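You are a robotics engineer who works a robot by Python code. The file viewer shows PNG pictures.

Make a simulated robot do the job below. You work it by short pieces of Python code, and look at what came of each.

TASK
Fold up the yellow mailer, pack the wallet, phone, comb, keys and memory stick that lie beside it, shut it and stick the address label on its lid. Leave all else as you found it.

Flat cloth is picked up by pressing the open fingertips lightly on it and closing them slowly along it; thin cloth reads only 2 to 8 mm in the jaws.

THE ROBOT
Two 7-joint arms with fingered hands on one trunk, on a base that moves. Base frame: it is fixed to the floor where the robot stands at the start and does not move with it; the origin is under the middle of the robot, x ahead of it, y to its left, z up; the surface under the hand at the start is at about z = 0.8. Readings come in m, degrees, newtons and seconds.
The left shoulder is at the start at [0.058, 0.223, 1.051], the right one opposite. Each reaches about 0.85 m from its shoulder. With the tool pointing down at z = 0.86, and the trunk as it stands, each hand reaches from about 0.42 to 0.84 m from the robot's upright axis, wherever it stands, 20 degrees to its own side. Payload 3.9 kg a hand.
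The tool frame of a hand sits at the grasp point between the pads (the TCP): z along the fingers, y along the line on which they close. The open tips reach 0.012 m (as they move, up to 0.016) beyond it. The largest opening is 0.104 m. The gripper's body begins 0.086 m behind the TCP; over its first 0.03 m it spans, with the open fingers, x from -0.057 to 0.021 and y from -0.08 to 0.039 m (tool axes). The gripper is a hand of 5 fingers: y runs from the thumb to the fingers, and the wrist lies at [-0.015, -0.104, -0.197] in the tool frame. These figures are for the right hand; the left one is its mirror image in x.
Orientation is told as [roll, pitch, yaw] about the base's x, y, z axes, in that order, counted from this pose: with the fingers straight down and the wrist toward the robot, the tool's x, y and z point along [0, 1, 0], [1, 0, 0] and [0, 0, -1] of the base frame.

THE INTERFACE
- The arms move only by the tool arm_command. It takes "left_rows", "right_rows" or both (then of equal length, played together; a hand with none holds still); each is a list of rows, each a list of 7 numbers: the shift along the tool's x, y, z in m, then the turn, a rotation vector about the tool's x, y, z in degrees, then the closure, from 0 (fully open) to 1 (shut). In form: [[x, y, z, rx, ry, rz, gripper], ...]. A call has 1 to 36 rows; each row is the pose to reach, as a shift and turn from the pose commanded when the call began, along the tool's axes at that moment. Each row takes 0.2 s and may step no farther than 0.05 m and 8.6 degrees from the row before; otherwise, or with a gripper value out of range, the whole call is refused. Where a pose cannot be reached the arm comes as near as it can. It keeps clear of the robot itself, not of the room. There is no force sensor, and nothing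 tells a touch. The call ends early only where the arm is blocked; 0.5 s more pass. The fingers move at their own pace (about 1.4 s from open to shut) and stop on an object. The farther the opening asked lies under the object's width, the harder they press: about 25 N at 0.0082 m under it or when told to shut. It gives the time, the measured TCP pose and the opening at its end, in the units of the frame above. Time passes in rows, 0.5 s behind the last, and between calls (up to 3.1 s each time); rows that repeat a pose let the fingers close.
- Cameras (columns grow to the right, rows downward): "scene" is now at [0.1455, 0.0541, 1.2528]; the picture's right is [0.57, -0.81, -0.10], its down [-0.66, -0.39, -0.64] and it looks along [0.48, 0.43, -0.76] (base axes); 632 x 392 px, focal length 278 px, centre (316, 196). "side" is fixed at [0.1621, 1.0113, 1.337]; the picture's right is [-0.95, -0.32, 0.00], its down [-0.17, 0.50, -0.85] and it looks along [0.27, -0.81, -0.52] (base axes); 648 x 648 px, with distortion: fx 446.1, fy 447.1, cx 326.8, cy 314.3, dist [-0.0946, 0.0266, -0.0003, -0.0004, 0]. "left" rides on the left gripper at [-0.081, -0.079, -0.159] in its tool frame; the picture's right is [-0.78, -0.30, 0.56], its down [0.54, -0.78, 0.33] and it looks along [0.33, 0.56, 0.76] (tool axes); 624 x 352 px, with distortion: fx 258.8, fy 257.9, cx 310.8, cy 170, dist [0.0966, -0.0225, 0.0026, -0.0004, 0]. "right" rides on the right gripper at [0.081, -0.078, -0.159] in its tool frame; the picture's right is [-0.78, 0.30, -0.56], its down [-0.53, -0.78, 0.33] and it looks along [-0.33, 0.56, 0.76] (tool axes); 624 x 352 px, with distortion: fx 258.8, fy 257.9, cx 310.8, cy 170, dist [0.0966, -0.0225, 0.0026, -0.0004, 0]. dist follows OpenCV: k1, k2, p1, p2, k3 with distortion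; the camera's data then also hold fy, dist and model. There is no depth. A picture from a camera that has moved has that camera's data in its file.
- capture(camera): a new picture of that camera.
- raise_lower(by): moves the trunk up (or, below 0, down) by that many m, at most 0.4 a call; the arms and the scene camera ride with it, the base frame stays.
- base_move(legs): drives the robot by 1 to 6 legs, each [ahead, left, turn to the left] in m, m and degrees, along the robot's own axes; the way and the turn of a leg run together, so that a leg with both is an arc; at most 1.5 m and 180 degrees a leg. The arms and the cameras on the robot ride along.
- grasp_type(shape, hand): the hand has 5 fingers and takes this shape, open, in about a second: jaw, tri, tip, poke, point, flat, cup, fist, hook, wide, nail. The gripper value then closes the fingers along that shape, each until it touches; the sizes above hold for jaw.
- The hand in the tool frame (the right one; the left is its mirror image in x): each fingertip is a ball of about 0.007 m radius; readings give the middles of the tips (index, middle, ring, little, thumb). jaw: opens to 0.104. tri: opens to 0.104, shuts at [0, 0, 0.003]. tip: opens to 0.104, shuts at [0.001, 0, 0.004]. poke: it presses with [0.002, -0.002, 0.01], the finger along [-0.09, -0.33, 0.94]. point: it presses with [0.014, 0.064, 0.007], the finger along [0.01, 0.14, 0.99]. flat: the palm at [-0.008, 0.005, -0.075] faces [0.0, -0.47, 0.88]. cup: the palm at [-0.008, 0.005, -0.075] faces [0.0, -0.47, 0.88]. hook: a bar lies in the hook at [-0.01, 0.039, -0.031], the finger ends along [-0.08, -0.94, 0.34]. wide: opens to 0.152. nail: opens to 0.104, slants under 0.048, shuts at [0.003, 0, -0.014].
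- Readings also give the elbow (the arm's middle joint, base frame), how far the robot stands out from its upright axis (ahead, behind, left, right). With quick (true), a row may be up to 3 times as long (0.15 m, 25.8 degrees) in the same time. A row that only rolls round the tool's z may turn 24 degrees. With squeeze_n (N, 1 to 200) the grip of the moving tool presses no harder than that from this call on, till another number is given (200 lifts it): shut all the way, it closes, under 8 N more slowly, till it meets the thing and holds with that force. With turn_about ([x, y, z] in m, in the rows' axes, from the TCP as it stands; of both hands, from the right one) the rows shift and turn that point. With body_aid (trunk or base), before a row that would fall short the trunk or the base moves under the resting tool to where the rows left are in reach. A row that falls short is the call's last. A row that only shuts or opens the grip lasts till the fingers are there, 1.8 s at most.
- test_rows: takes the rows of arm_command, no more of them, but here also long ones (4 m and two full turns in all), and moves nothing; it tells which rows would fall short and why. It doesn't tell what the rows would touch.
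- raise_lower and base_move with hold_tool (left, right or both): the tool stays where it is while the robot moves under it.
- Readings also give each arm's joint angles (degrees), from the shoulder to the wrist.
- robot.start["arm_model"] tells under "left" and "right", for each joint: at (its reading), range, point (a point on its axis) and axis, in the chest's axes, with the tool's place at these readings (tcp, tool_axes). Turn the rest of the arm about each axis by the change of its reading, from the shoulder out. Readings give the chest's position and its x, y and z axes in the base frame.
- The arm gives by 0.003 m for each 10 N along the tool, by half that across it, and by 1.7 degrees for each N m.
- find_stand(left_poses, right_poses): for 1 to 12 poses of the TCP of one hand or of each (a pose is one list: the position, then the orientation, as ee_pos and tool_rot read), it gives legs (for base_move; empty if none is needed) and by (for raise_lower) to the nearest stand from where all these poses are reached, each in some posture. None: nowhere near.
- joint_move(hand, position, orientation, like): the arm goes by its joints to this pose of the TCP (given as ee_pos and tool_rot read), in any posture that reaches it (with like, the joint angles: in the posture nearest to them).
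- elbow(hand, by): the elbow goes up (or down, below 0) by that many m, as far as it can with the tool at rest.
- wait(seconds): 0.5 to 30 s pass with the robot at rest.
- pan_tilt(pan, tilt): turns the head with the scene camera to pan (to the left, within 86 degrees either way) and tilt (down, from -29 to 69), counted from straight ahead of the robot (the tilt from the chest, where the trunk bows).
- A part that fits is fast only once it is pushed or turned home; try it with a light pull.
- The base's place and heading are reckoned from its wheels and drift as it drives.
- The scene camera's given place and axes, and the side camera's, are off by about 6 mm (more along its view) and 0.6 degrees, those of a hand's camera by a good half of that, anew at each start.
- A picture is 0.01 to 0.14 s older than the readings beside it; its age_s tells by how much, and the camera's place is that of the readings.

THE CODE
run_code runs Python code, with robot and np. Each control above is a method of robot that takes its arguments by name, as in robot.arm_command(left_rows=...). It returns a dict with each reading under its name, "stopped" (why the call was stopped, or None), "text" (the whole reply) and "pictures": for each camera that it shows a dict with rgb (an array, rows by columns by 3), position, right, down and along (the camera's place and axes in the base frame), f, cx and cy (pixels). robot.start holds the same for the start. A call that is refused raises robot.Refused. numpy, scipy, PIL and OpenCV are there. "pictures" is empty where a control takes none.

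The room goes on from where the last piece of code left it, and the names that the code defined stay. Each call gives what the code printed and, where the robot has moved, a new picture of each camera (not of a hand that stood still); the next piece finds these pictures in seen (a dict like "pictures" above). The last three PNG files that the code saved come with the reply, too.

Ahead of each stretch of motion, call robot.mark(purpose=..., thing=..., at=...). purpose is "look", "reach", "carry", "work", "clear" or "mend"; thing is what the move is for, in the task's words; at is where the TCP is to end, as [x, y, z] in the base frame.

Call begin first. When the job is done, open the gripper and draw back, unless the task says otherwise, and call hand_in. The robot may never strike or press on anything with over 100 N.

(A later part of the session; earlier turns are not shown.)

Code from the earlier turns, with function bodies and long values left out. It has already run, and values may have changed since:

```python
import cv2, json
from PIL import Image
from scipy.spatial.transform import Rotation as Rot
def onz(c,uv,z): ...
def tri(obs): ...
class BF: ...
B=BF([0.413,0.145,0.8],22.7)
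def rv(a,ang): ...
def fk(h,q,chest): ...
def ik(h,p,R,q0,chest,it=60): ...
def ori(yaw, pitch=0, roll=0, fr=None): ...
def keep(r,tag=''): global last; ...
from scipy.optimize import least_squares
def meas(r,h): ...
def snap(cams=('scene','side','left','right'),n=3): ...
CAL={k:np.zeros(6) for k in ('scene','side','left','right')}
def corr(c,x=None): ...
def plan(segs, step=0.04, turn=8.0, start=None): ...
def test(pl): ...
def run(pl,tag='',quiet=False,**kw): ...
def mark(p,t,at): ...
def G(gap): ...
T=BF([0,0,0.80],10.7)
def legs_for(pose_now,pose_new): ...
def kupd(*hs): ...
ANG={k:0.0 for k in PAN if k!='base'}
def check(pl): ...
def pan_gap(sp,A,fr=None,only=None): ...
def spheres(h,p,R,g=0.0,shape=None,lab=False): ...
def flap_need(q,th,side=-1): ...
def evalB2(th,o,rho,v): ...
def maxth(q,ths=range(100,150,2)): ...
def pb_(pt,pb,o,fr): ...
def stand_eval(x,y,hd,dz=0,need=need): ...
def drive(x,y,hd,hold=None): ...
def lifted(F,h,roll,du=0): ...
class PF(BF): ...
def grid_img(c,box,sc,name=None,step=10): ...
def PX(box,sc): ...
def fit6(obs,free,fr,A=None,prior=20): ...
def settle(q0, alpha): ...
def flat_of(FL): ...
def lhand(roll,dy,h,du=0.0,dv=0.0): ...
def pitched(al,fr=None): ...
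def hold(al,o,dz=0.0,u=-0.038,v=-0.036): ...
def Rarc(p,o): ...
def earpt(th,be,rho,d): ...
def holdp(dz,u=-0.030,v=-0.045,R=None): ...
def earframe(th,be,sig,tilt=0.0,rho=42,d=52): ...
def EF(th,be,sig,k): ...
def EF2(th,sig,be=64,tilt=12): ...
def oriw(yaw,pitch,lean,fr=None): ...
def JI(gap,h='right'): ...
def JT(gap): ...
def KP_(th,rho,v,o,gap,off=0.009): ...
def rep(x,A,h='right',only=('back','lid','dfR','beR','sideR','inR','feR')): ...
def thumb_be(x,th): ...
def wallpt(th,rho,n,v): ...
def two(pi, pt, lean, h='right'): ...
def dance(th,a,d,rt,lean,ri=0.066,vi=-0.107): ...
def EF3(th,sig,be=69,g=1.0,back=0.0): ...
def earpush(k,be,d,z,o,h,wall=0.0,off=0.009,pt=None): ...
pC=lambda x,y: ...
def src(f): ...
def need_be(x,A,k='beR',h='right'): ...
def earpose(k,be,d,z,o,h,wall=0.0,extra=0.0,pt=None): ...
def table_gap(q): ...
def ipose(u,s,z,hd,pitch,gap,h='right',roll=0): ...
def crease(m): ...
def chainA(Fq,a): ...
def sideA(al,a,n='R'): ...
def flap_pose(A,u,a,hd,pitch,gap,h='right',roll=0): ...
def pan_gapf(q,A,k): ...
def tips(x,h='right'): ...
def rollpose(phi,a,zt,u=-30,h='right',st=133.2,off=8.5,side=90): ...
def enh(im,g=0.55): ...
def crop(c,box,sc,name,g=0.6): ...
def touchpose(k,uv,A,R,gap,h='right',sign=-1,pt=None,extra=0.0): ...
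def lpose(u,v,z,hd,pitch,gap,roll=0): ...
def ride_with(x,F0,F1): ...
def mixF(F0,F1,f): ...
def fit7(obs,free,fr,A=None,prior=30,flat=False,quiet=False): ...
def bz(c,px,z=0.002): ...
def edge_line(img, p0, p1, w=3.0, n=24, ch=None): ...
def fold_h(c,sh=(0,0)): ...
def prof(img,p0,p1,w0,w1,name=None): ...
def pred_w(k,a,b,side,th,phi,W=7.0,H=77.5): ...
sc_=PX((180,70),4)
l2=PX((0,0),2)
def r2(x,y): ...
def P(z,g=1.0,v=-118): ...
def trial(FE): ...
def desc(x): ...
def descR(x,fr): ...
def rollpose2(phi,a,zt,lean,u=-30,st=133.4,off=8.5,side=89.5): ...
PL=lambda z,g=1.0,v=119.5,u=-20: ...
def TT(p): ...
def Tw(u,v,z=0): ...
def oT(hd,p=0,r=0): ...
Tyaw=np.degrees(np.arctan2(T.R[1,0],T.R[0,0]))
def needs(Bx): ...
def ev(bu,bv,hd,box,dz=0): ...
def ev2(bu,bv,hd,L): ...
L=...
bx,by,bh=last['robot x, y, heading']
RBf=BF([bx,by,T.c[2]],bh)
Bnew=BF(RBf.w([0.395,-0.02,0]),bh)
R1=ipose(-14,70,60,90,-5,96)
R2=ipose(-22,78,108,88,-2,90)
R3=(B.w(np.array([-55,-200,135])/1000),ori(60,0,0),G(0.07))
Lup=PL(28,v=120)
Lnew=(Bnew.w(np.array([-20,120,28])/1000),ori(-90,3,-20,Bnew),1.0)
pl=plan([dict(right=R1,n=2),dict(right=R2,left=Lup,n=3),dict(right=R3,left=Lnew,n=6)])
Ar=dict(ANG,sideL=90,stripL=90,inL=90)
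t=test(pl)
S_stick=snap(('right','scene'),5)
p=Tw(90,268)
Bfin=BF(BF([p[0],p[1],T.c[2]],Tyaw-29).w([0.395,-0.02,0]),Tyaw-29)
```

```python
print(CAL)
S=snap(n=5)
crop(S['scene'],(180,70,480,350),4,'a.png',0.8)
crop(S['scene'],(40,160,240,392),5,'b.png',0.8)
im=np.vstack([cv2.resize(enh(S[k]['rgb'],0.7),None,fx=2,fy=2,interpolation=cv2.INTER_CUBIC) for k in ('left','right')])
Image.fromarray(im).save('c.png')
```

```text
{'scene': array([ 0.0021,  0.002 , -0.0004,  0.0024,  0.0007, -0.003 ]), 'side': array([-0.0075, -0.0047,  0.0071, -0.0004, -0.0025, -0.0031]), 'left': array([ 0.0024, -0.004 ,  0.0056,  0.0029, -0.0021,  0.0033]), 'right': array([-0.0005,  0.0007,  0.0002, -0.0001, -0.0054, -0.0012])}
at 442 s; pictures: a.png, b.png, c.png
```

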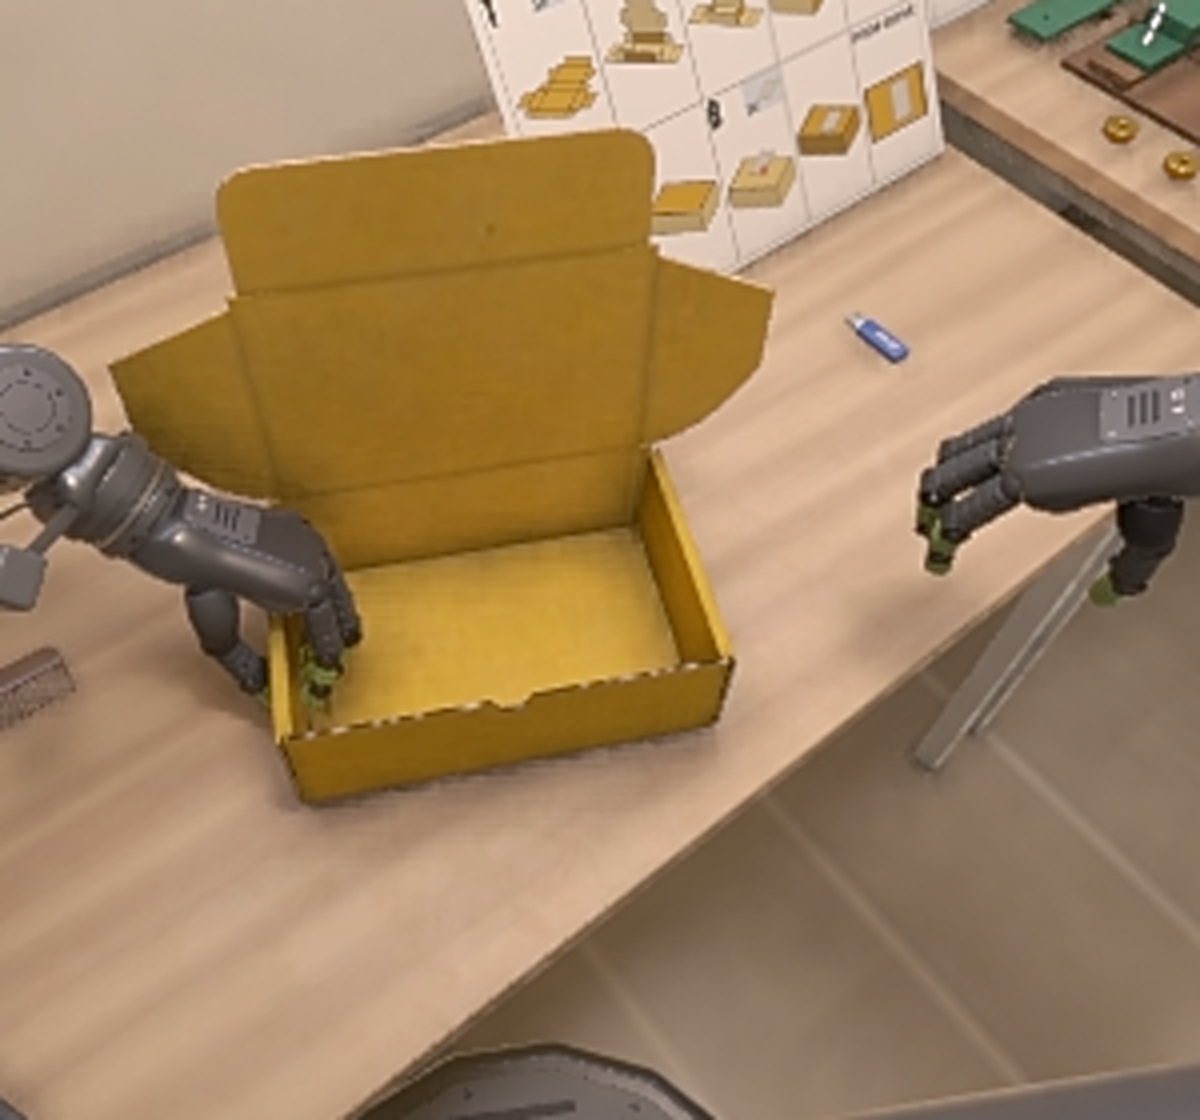

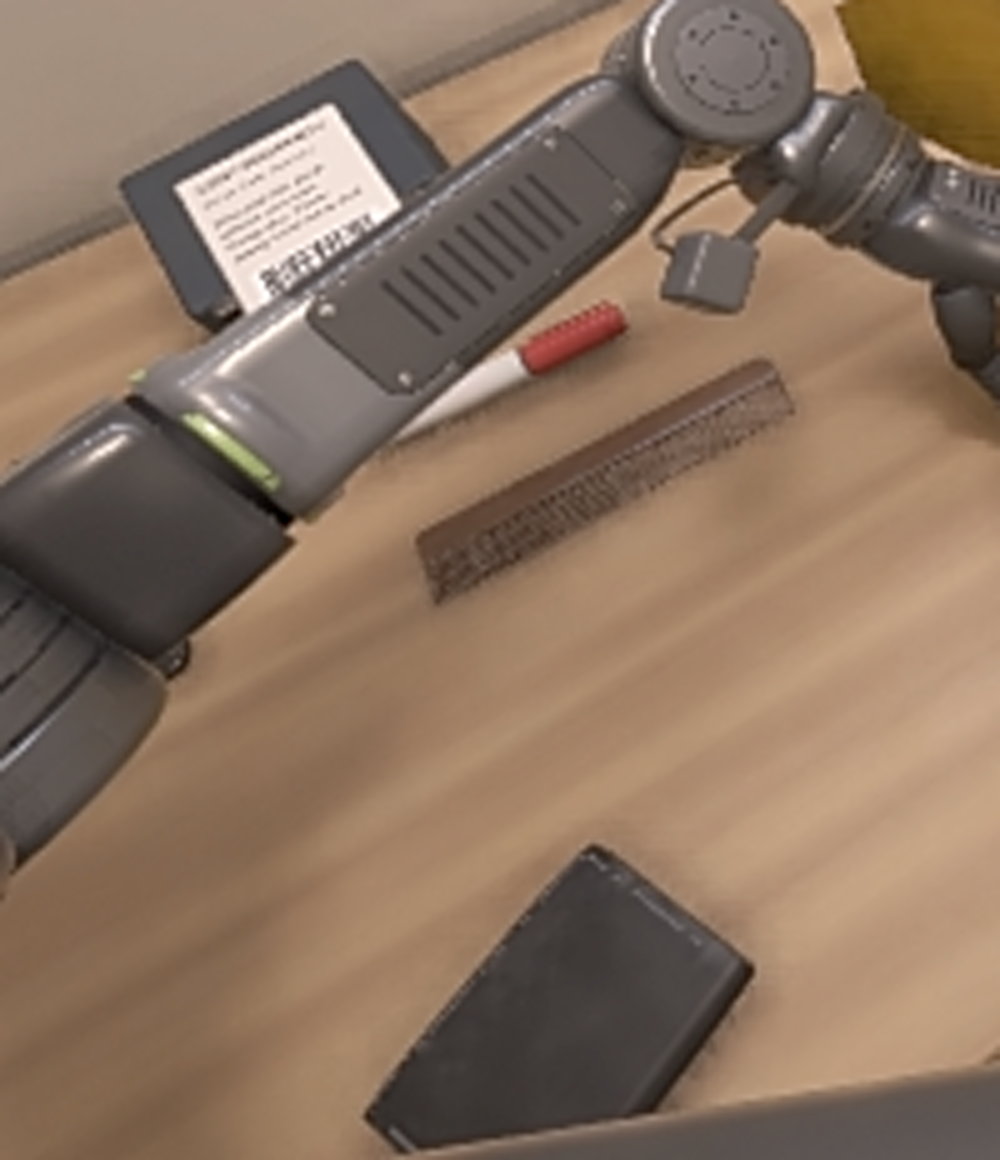

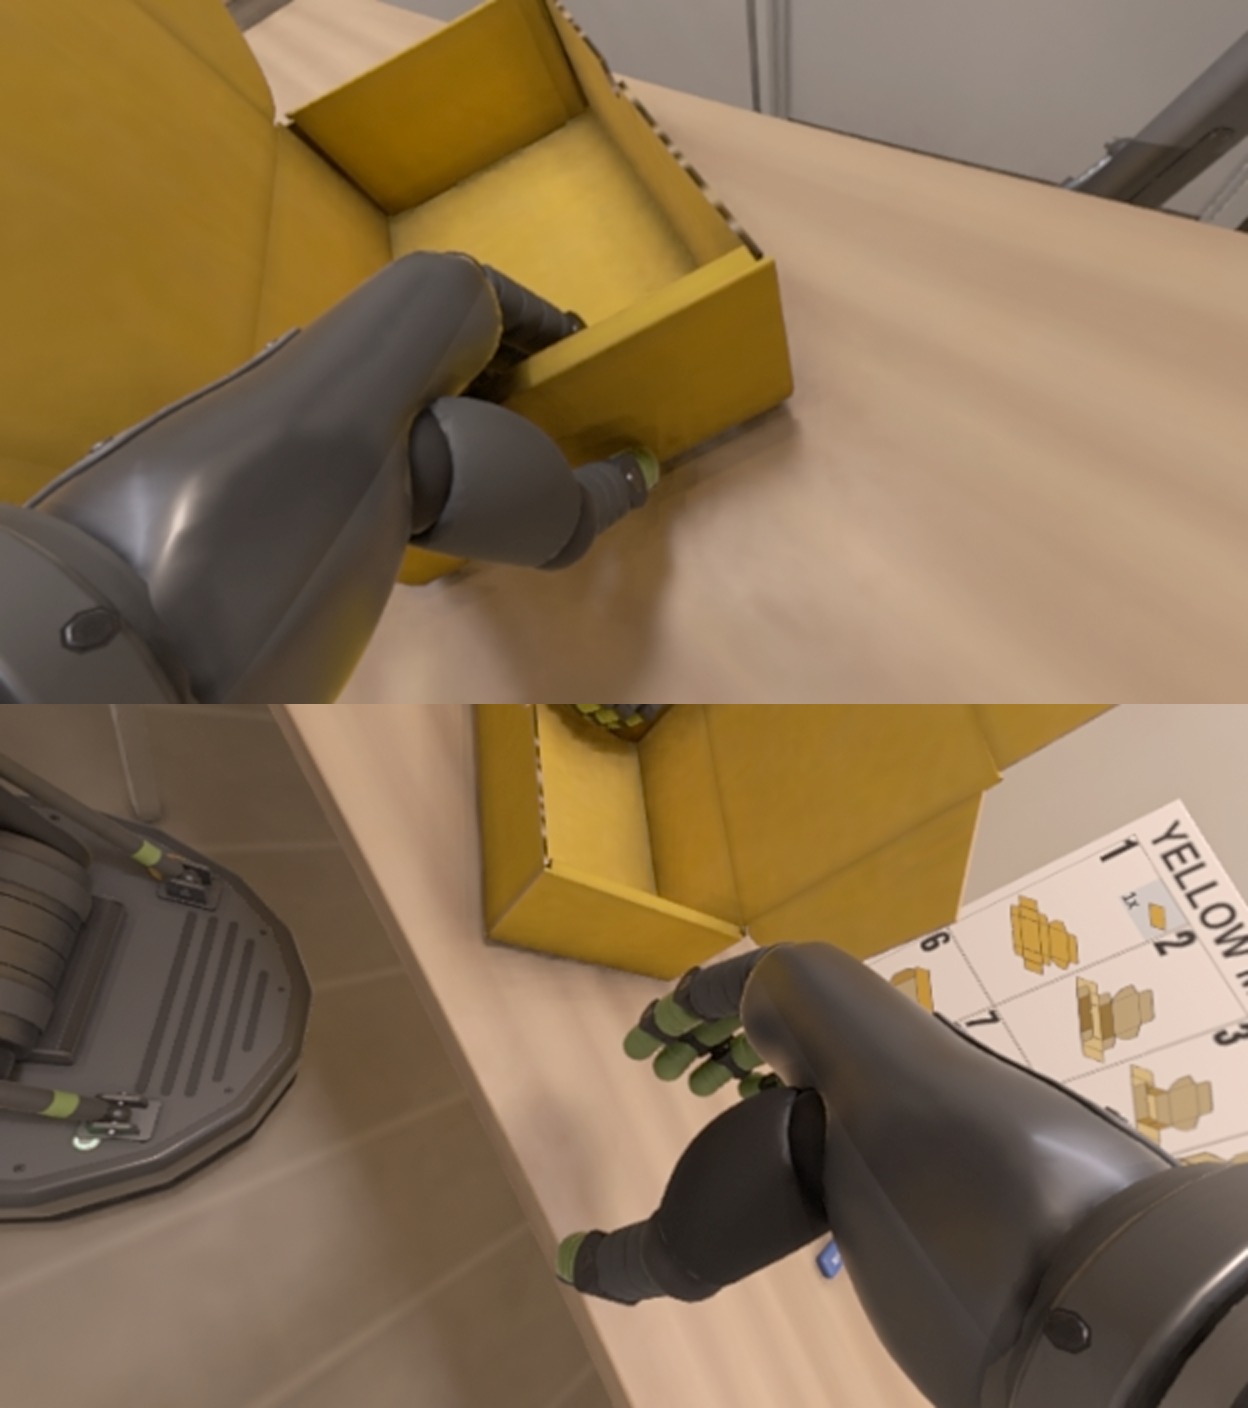

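```python
bx,by,bh=last['robot x, y, heading'];RBf=BF([bx,by,T.c[2]],bh)
B.set(RBf.w([0.395,-0.02,0]),bh)
ANG.update(sideL=90,stripL=90,inL=90,dfL=3,beL=90,feL=90)
obs=[(S['scene'],'lid',(309,113),sc_(238,297)),(S['scene'],'lid',(309,-113),sc_(656,246)),(S['scene'],'back',(157,-113),sc_(643,446)),
(S['scene'],'base',(-79,124),sc_(303,802),-1),(S['scene'],'base',(-79,-124),sc_(717,725),-1),(S['scene'],'front',(-156,122.5),sc_(287,740)),(S['scene'],'front',(-156,-122.5),sc_(733,659)),
(S['scene'],'base',(78,-116),sc_(636,526),1),(S['scene'],'dfL',(280,183),sc_(109,365)),(S['scene'],'dfR',(280,-183),sc_(775,293)),
(S['right'],'base',(-79,-124),r2(488,940),-1),(S['right'],'front',(-156,-122.5),r2(546,866)),(S['right'],'lid',(309,-113),r2(1003,777)),(S['right'],'dfR',(280,-183),r2(955,922)),(S['right'],'base',(78,116),r2(637,742),1),
(S['left'],'base',(-79,124),l2(793,394),-1),(S['left'],'base',(78,-116),l2(388,216),1),(S['left'],'front',(-156,122.5),l2(768,260))]
f,a=fit7(obs,['front','back','lid','dfL','dfR'],PF(B.c,B.R))
print(B.b(f.c)*1000,np.degrees(Rot.from_matrix(B.R.T@f.R).as_rotvec()))
b5=PX((40,160),5);cs=corr(S['scene'])
old={'comb BL':(609.7,456.9,2),'comb FL':(571,458,2),'comb FR':(565,282.6,2),'comb BR':(604.4,282,2),'lab BL':(819.7,477.7,70.5),'lab BR':(829.7,401.3,70.5),'disp BL':(840.7,500.8,68),'disp BR':(858.6,385.1,68),'stick tip':(500,-346,4),'stick end':(444.8,-345.2,4)}
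new={'comb BL':b5(415,537),'comb FL':b5(437,603),'comb FR':b5(795,412),'comb BR':b5(768,357),'lab BL':b5(174,186),'lab BR':b5(333,101),'disp BL':b5(119,184),'disp BR':b5(356,58),'stick tip':sc_(850,316),'stick end':sc_(903,355)}
for k in old: print(k,TT(onz(cs,new[k],T.c[2]+old[k][2]/1000))[0]-np.array(old[k]))
print('edge',TT(onz(cs,[sc_(400,1075),sc_(760,785),sc_(1100,522)],T.c[2])))
for z in (18,22): print('wallet',z,TT(onz(cs,[b5(592,843),b5(755,968),b5(363,1113)],T.c[2]+z/1000)))
crop(S['side'],(325,395,425,490),10,'a.png',0.55)
crop(S['scene'],(105,320,205,392),10,'b.png',0.55)
```

```text
T [427.6282  62.1027   9.0086] rpy [  1.7   1.5 -13.4] {'front': '92.5±1.2', 'back': '83.6±3.0', 'lid': '1.3±4.5', 'dfL': '3.1±3.3', 'dfR': '13.3±3.0'} res [1.6 0.2 1.3 1.  1.  0.8 1.  0.2 0.6 0.7 2.7 1.8 1.6 2.2 1.2 0.2 2.7 3.5]
[ 1.9733 -6.7407  9.0086] [1.6146 1.5404 3.9278]
comb BL [-1.1  3.8  0. ]
comb FL [-1.7  2.9  0. ]
comb FR [-1.2  5.2  0. ]
comb BR [-2.7  4.9  0. ]
lab BL [1.3 7.9 0. ]
lab BR [2.1 6.5 0. ]
disp BL [1.  8.2 0. ]
disp BR [0.4 6.4 0. ]
stick tip [9.1 5.  0. ]
stick end [10.   0.9  0. ]
edge [[ 256.6  237.5    0. ]
 [ 262.9  -20.7    0. ]
 [ 264.9 -343.2    0. ]]
wallet 18 [[417.3 430.5  18. ]
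 [334.3 393.2  18. ]
 [375.  530.1  18. ]]
wallet 22 [[415.5 429.3  22. ]
 [333.  392.1  22. ]
 [373.5 528.2  22. ]]
at 442 s; pictures: a.png, b.png
```

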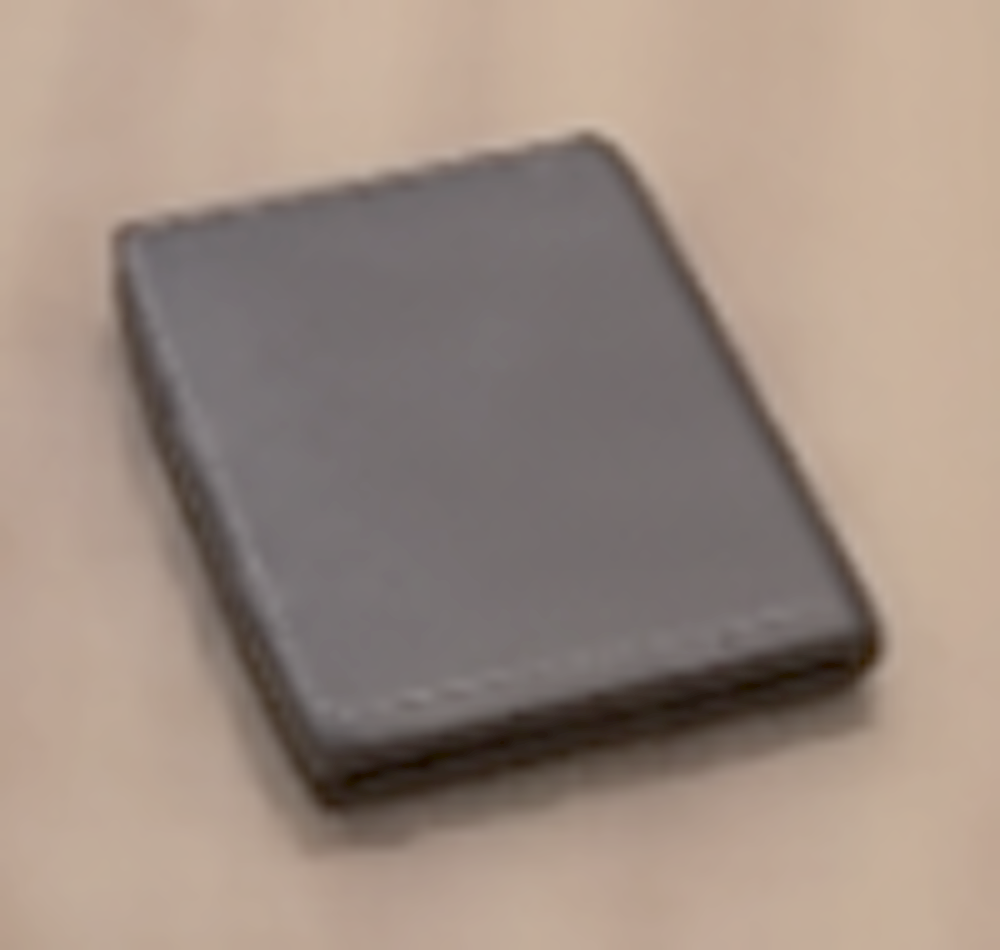

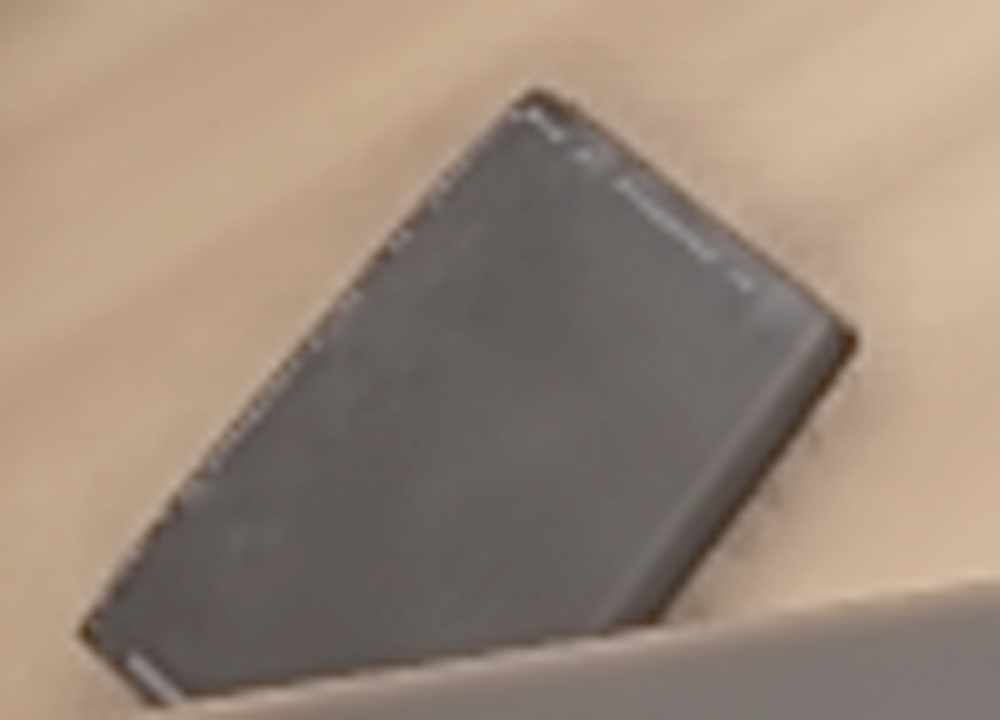

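```python
P_=np.array([old[k][:2] for k in old],float);Q_=np.array([TT(onz(cs,new[k],T.c[2]+old[k][2]/1000))[0][:2] for k in old])
def rig(x,P_): c_,s_=np.cos(x[2]),np.sin(x[2]);return P_@np.array([[c_,s_],[-s_,c_]])+x[:2]
z=least_squares(lambda x:(rig(x,P_)-Q_).ravel(),[0,0,0]);print(z.x[:2],np.degrees(z.x[2]),np.round(z.fun,1))
Told=BF(T.c.copy(),Tyaw);T.set(Told.w([z.x[0]/1000,z.x[1]/1000,0]),Tyaw+np.degrees(z.x[2]));Tyaw+=np.degrees(z.x[2])
DR=T.R@Told.R.T;Dt=T.c-DR@Told.c
corr0=corr
def corr(c,x=None):
    d=corr0(c,x)
    if c['name']=='side':
        d['position']=DR@d['position']+Dt
        for k in ('right','down','along'): d[k]=DR@d[k]
    return d
s10=PX((325,395),10);c10=PX((105,320),10);cs,cd=corr(S['scene']),corr(S['side'])
for nm,a_,b_ in (('BR',(535,86),(110,232)),('FR',(863,335),(603,125)),('BL',(76,632),(322,775))):
    p,e=tri([(cs,c10(*a_)),(cd,s10(*b_))]);print(nm,TT(p),e)
print(TT(onz(cd,[s10(110,232),s10(603,125),s10(888,640),s10(322,775)],T.c[2]+0.014)))
Bh=BF(B.c,bh-3);Bh.set(B.w([-0.02,0.12,0])-Bh.R@[-0.02,0.12,0],bh-3)
PH=lambda z,g=1.0,rl=-20,v=120:(Bh.w(np.array([-20,v,z])/1000),ori(-90,3,rl,Bh),g)
pl=plan([dict(left=PH(22),n=2),dict(left=PH(11),n=3)])
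mark('carry','yellow mailer',PH(19)[0]);run(pl,squeeze_n=8)
pl=plan([dict(left=PH(11,G(0.05)),n=3),dict(left=PH(45,G(0.07),-17),n=2),dict(left=PH(112,G(0.1),-8,124),n=3)])
t=test(pl)
if 'short' not in t['text']:
    mark('clear','yellow mailer',PH(112)[0]);run(pl,squeeze_n=200)
    S=snap(n=4)
    crop(S['scene'],(180,70,480,350),4,'a.png',0.8)
    im=np.vstack([cv2.resize(enh(S[k]['rgb'],0.7),None,fx=2,fy=2,interpolation=cv2.INTER_CUBIC) for k in ('left','right')])
    Image.fromarray(im).save('c.png')
```

```text
[ 4.7947 -2.691 ] 0.6795150638274026 [ 0.4  0.7  1.   1.1  2.6 -1.2  4.1 -0.4 -2.2 -0.9 -2.1  0.6 -2.2 -1.  -0.2  1.1 -0.2 -1.7 -1.1  1.7]
BR [[418.4 430.1  12.6]] [0.0015, 0.0015]
FR [[337.1 393.1  11. ]] [0.0008, 0.0008]
BL [[375.5 532.3  11.1]] [0.0027, 0.0027]
[[416.8 432.3  14. ]
 [338.  395.9  14. ]
 [291.9 500.   14. ]
 [372.8 535.8  14. ]]
t 443.1 rows 5
  left box [-16.8 121.2  18.5] err mm [3.2 1.2 7.5] rot err 0.7 gap 0.0106 q [42.1, 30.9, -58.2, 76.4, 95.7, -77.3, -58.7]
  right box [ -56.9 -290.   134.9] err mm [-0.1  2.7 -0.1] rot err 0.1 gap 0.0732 q [94.9, 84.2, -117.9, 115.6, 109.2, -40.3, -49.6]
TEST 8 every row is in reach
left fingertips at the last pose, as now bent (base frame): [[0.42, 0.266, 0.911], [0.436, 0.262, 0.91], [0.45, 0.255, 0.911], [0.463, 0.242, 0.921], [0.43, 0.285, 0.911]]
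t 446.6 rows 8
  left box [-16.2 125.5 113. ] err mm [3.6 1.5 1. ] rot err 0.1 gap 0.0959 q [44.4, 40.3, -53.5, 99.2, 92.1, -75.3, -47.1]
  right box [ -57.3 -290.1  135.3] err mm [-0.5  2.6  0.3] rot err 0.1 gap 0.0732 q [94.9, 84.2, -117.9, 115.7, 109.2, -40.4, -49.6]
at 447 s; pictures: scene, left, side, a.png, c.png
```

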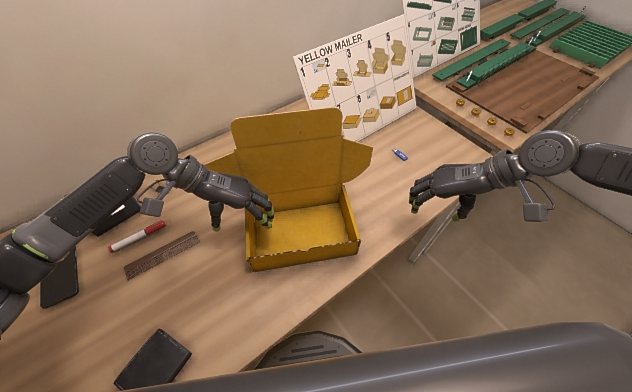

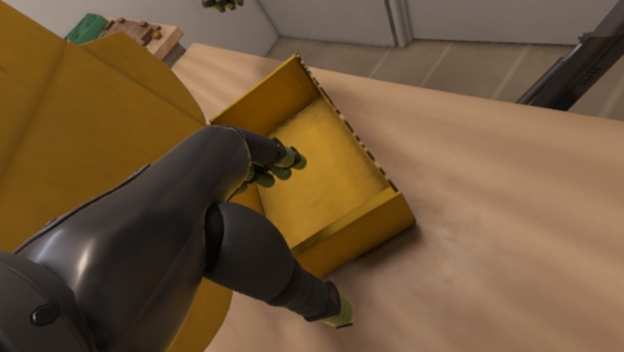

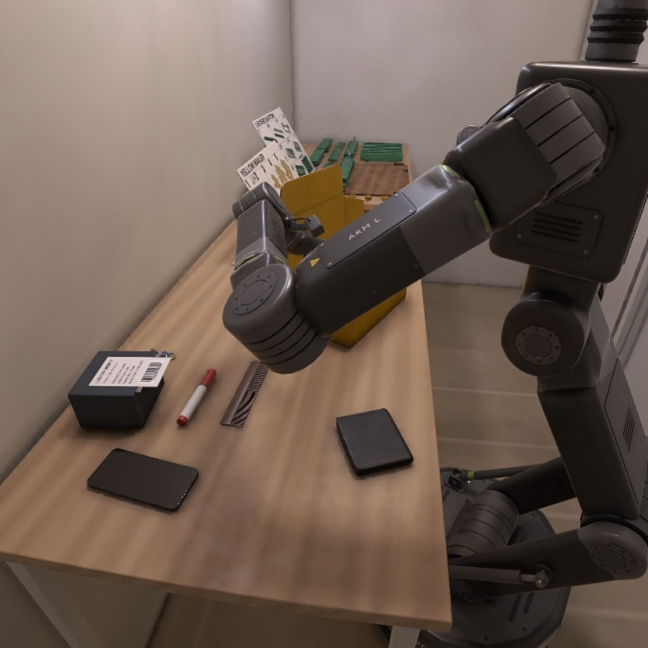

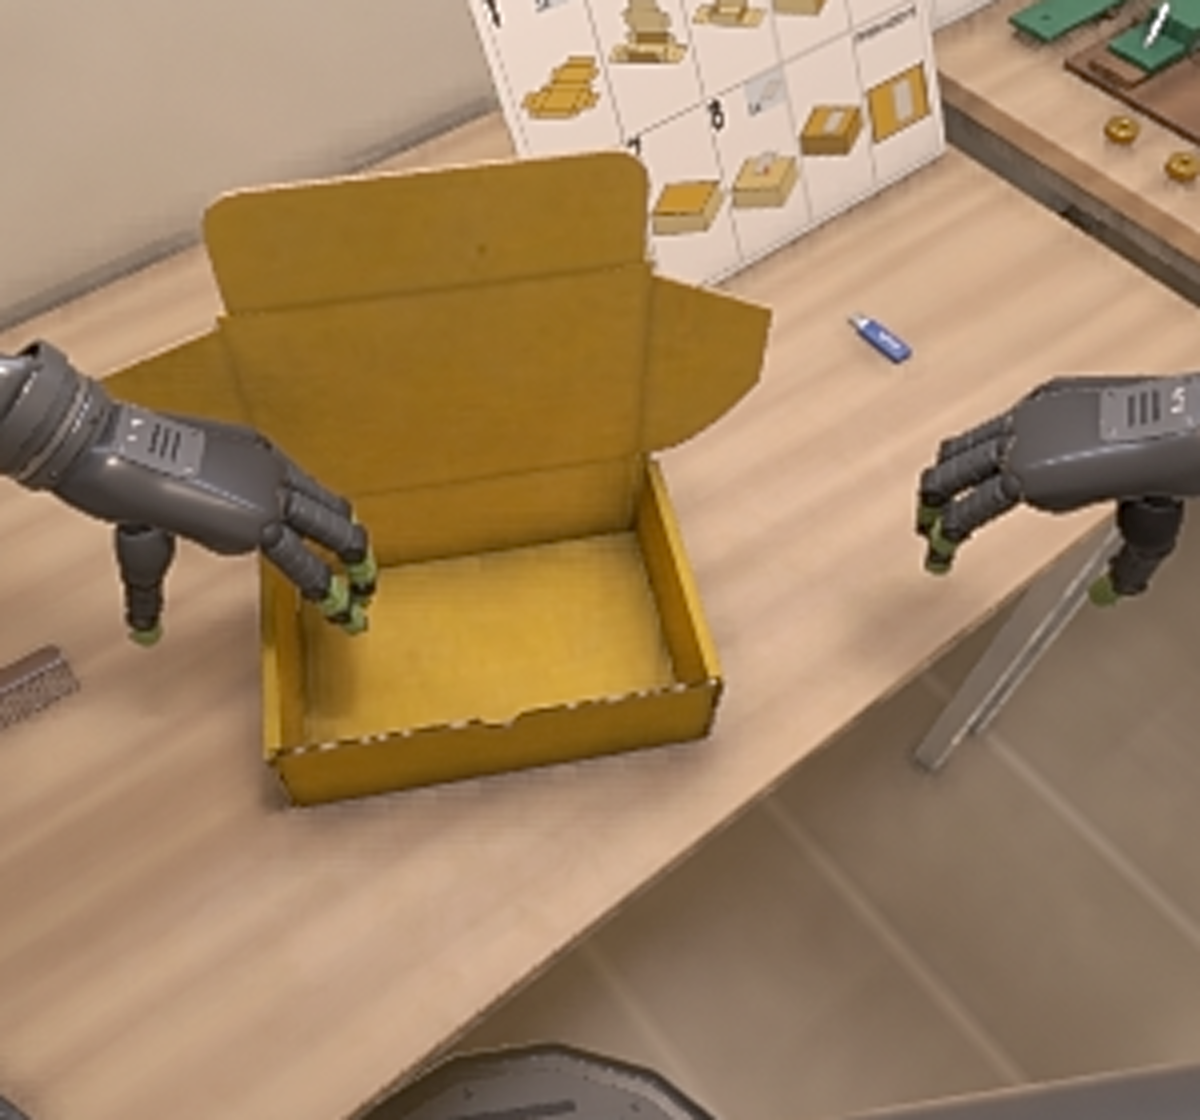

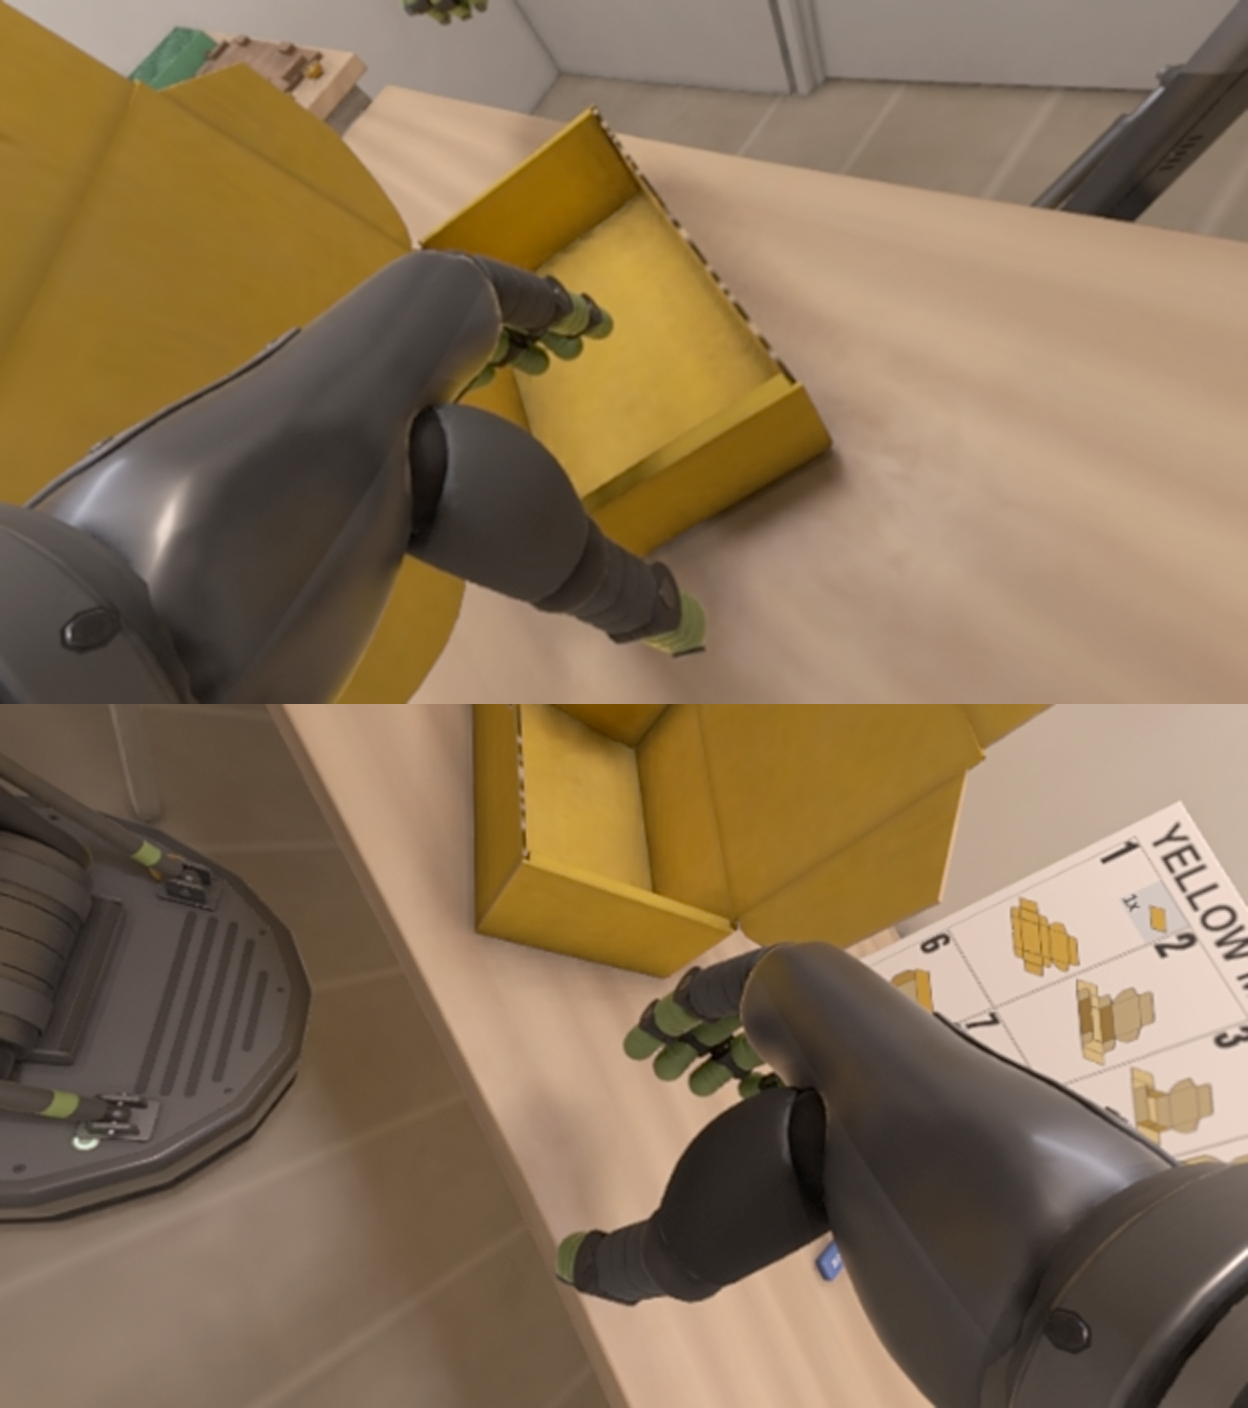

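```python
obs=[(S['scene'],'lid',(309,113),sc_(229,316)),(S['scene'],'lid',(309,-113),sc_(650,263)),(S['scene'],'back',(157,-113),sc_(638,456)),
(S['scene'],'base',(-79,124),sc_(293,807),-1),(S['scene'],'base',(-79,-124),sc_(709,736),-1),(S['scene'],'front',(-156,122.5),sc_(277,754)),(S['scene'],'front',(-156,-122.5),sc_(721,681)),
(S['scene'],'base',(78,-116),sc_(633,531),1),(S['scene'],'dfR',(280,-183),sc_(772,311)),
(S['right'],'base',(-79,-124),r2(477,931),-1),(S['right'],'front',(-156,-122.5),r2(524,860)),(S['right'],'lid',(309,-113),r2(986,757)),(S['right'],'dfR',(280,-183),r2(940,902)),(S['right'],'base',(78,116),r2(635,746),1),(S['right'],'base',(79,-124),r2(666,976),-1),
(S['left'],'base',(-79,124),l2(832,446),-1),(S['left'],'front',(-156,122.5),l2(797,383)),(S['left'],'front',(-156,-122.5),l2(595,106)),(S['left'],'dfR',(280,-183),l2(246,63))]
f,a=fit7(obs,['front','back','lid','dfR'],PF(B.c,B.R),flat=True)
def setB(f): B.set([f.c[0],f.c[1],T.c[2]],np.degrees(np.arctan2(f.R[1,0],f.R[0,0])))
setB(f);ANG.update({k:float(a[k]) for k in ('front','back','lid','dfR')})
kupd('left')
Rw_=oT(24.3-180);cw=Tw(355.3,464.5)
WG=lambda z,g:(cw+[0,0,z/1000]-Rw_@[0.003,0,0],Rw_,g)
mid=(B.w(np.array([-45,215,120])/1000),ori(-100,0,-2),0.0)
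pl=plan([dict(left=mid),dict(left=WG(50,0.0))])
print([pan_gap(spheres('left',*x),ANG,only=['dfL','stripL'])['dfL'][0] for x in pl['left']])
t=test({'left':pl['left']+[WG(12,0.0)]})
if 'short' not in t['text']:
    mark('reach','wallet',WG(12,0)[0]);run(pl)
    S=snap(('left','side','scene'),3)
    crop(S['left'],(150,60,480,352),3,'a.png',0.6)
```

```text
T [427.9119  64.4535   0.6338] rpy [  0.   -0.  -15.1] {'front': '89.9±0.7', 'back': '84.7±2.5', 'lid': '0.8±3.8', 'dfR': '13.8±1.9'} res [2.  0.6 1.  1.2 1.7 0.8 1.2 0.1 0.  0.5 0.7 2.8 0.4 3.7 0.9 0.5 0.5 2.3 2.5]
[54, 69, 82, 113, 146, 179, 212, 245, 269, 292]
TEST 11 every row is in reach
left fingertips at the last pose, as now bent (base frame): [[0.209, 0.499, 0.808], [0.218, 0.484, 0.808], [0.227, 0.471, 0.812], [0.239, 0.46, 0.83], [0.304, 0.56, 0.81]]
t 449.7 rows 10
  left box [-246.9  328.1   50.7] err mm [-1.4  0.3  0.7] rot err 0.1 gap 0.1007 q [11.8, 85.9, -55.4, 126.4, 100.6, -59.2, -101.7]
  right box [ -71.5 -285.7  136. ] err mm [0.2 3.8 1. ] rot err 0.2 gap 0.0732 q [94.9, 84.2, -117.9, 115.7, 109.2, -40.4, -49.6]
at 450 s; pictures: scene, left, side, a.png
```

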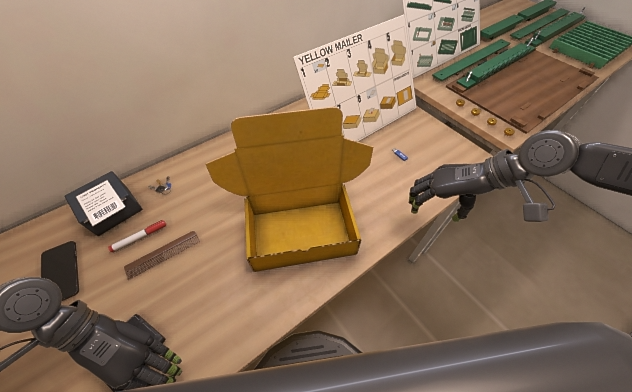

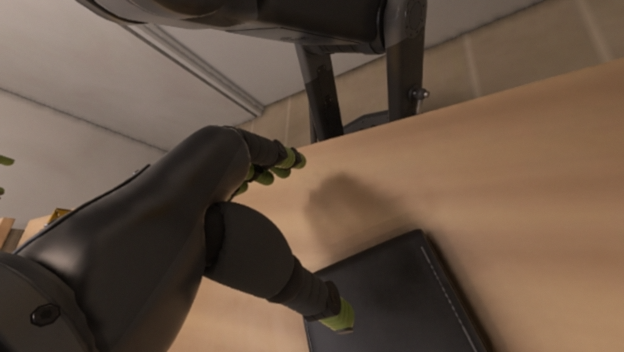

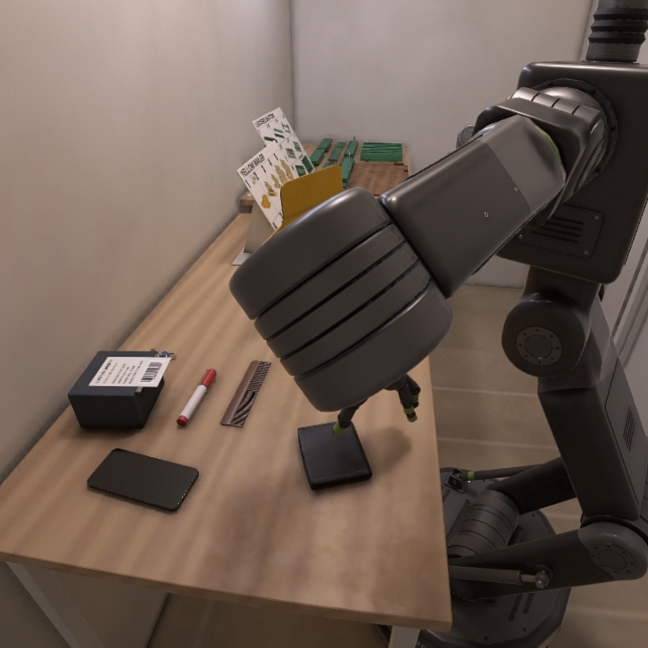

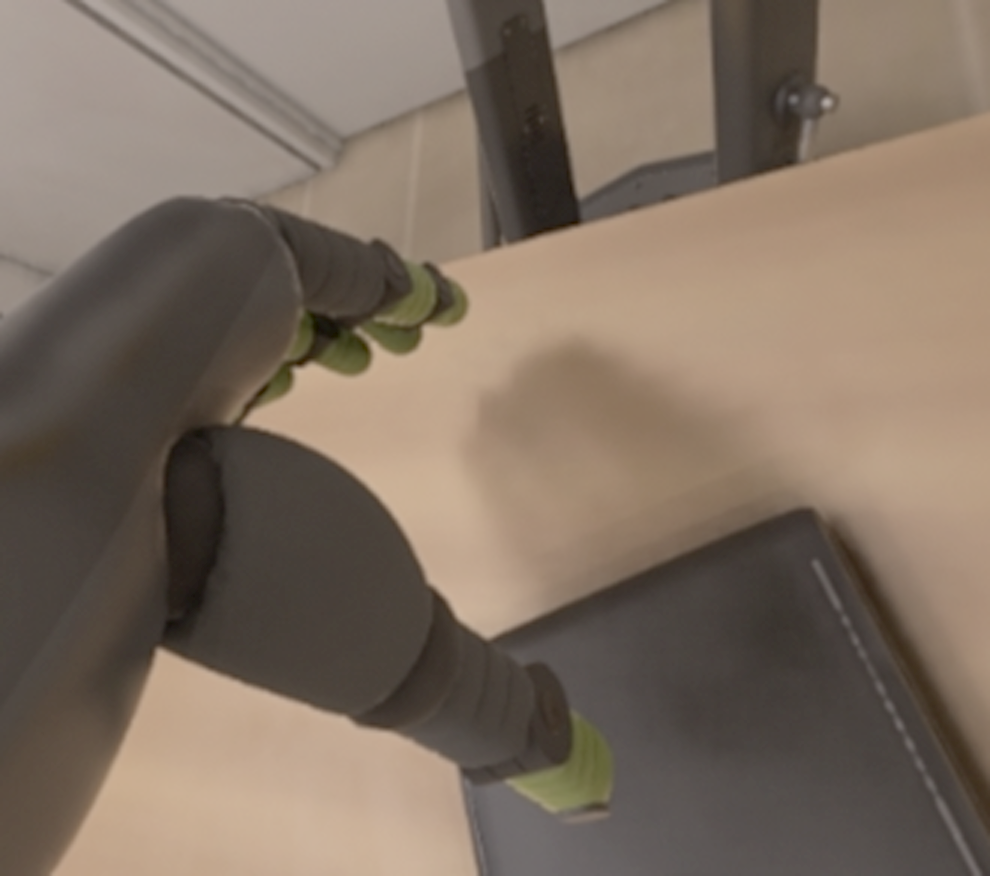

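```python
S=snap(('left','side','scene'),5)
crop(S['side'],(285,410,385,500),10,'a.png',0.55)
crop(S['left'],(280,210,520,352),5,'b.png',0.55)
crop(S['scene'],(30,160,230,392),5,'c.png',0.8)
print(TT(meas(last,'left')[0]),last['left_elbow'])
```

```text
[[352.9 468.1  50.7]] [0.2349, 0.7975, 1.215]
at 450 s; pictures: a.png, b.png, c.png
```

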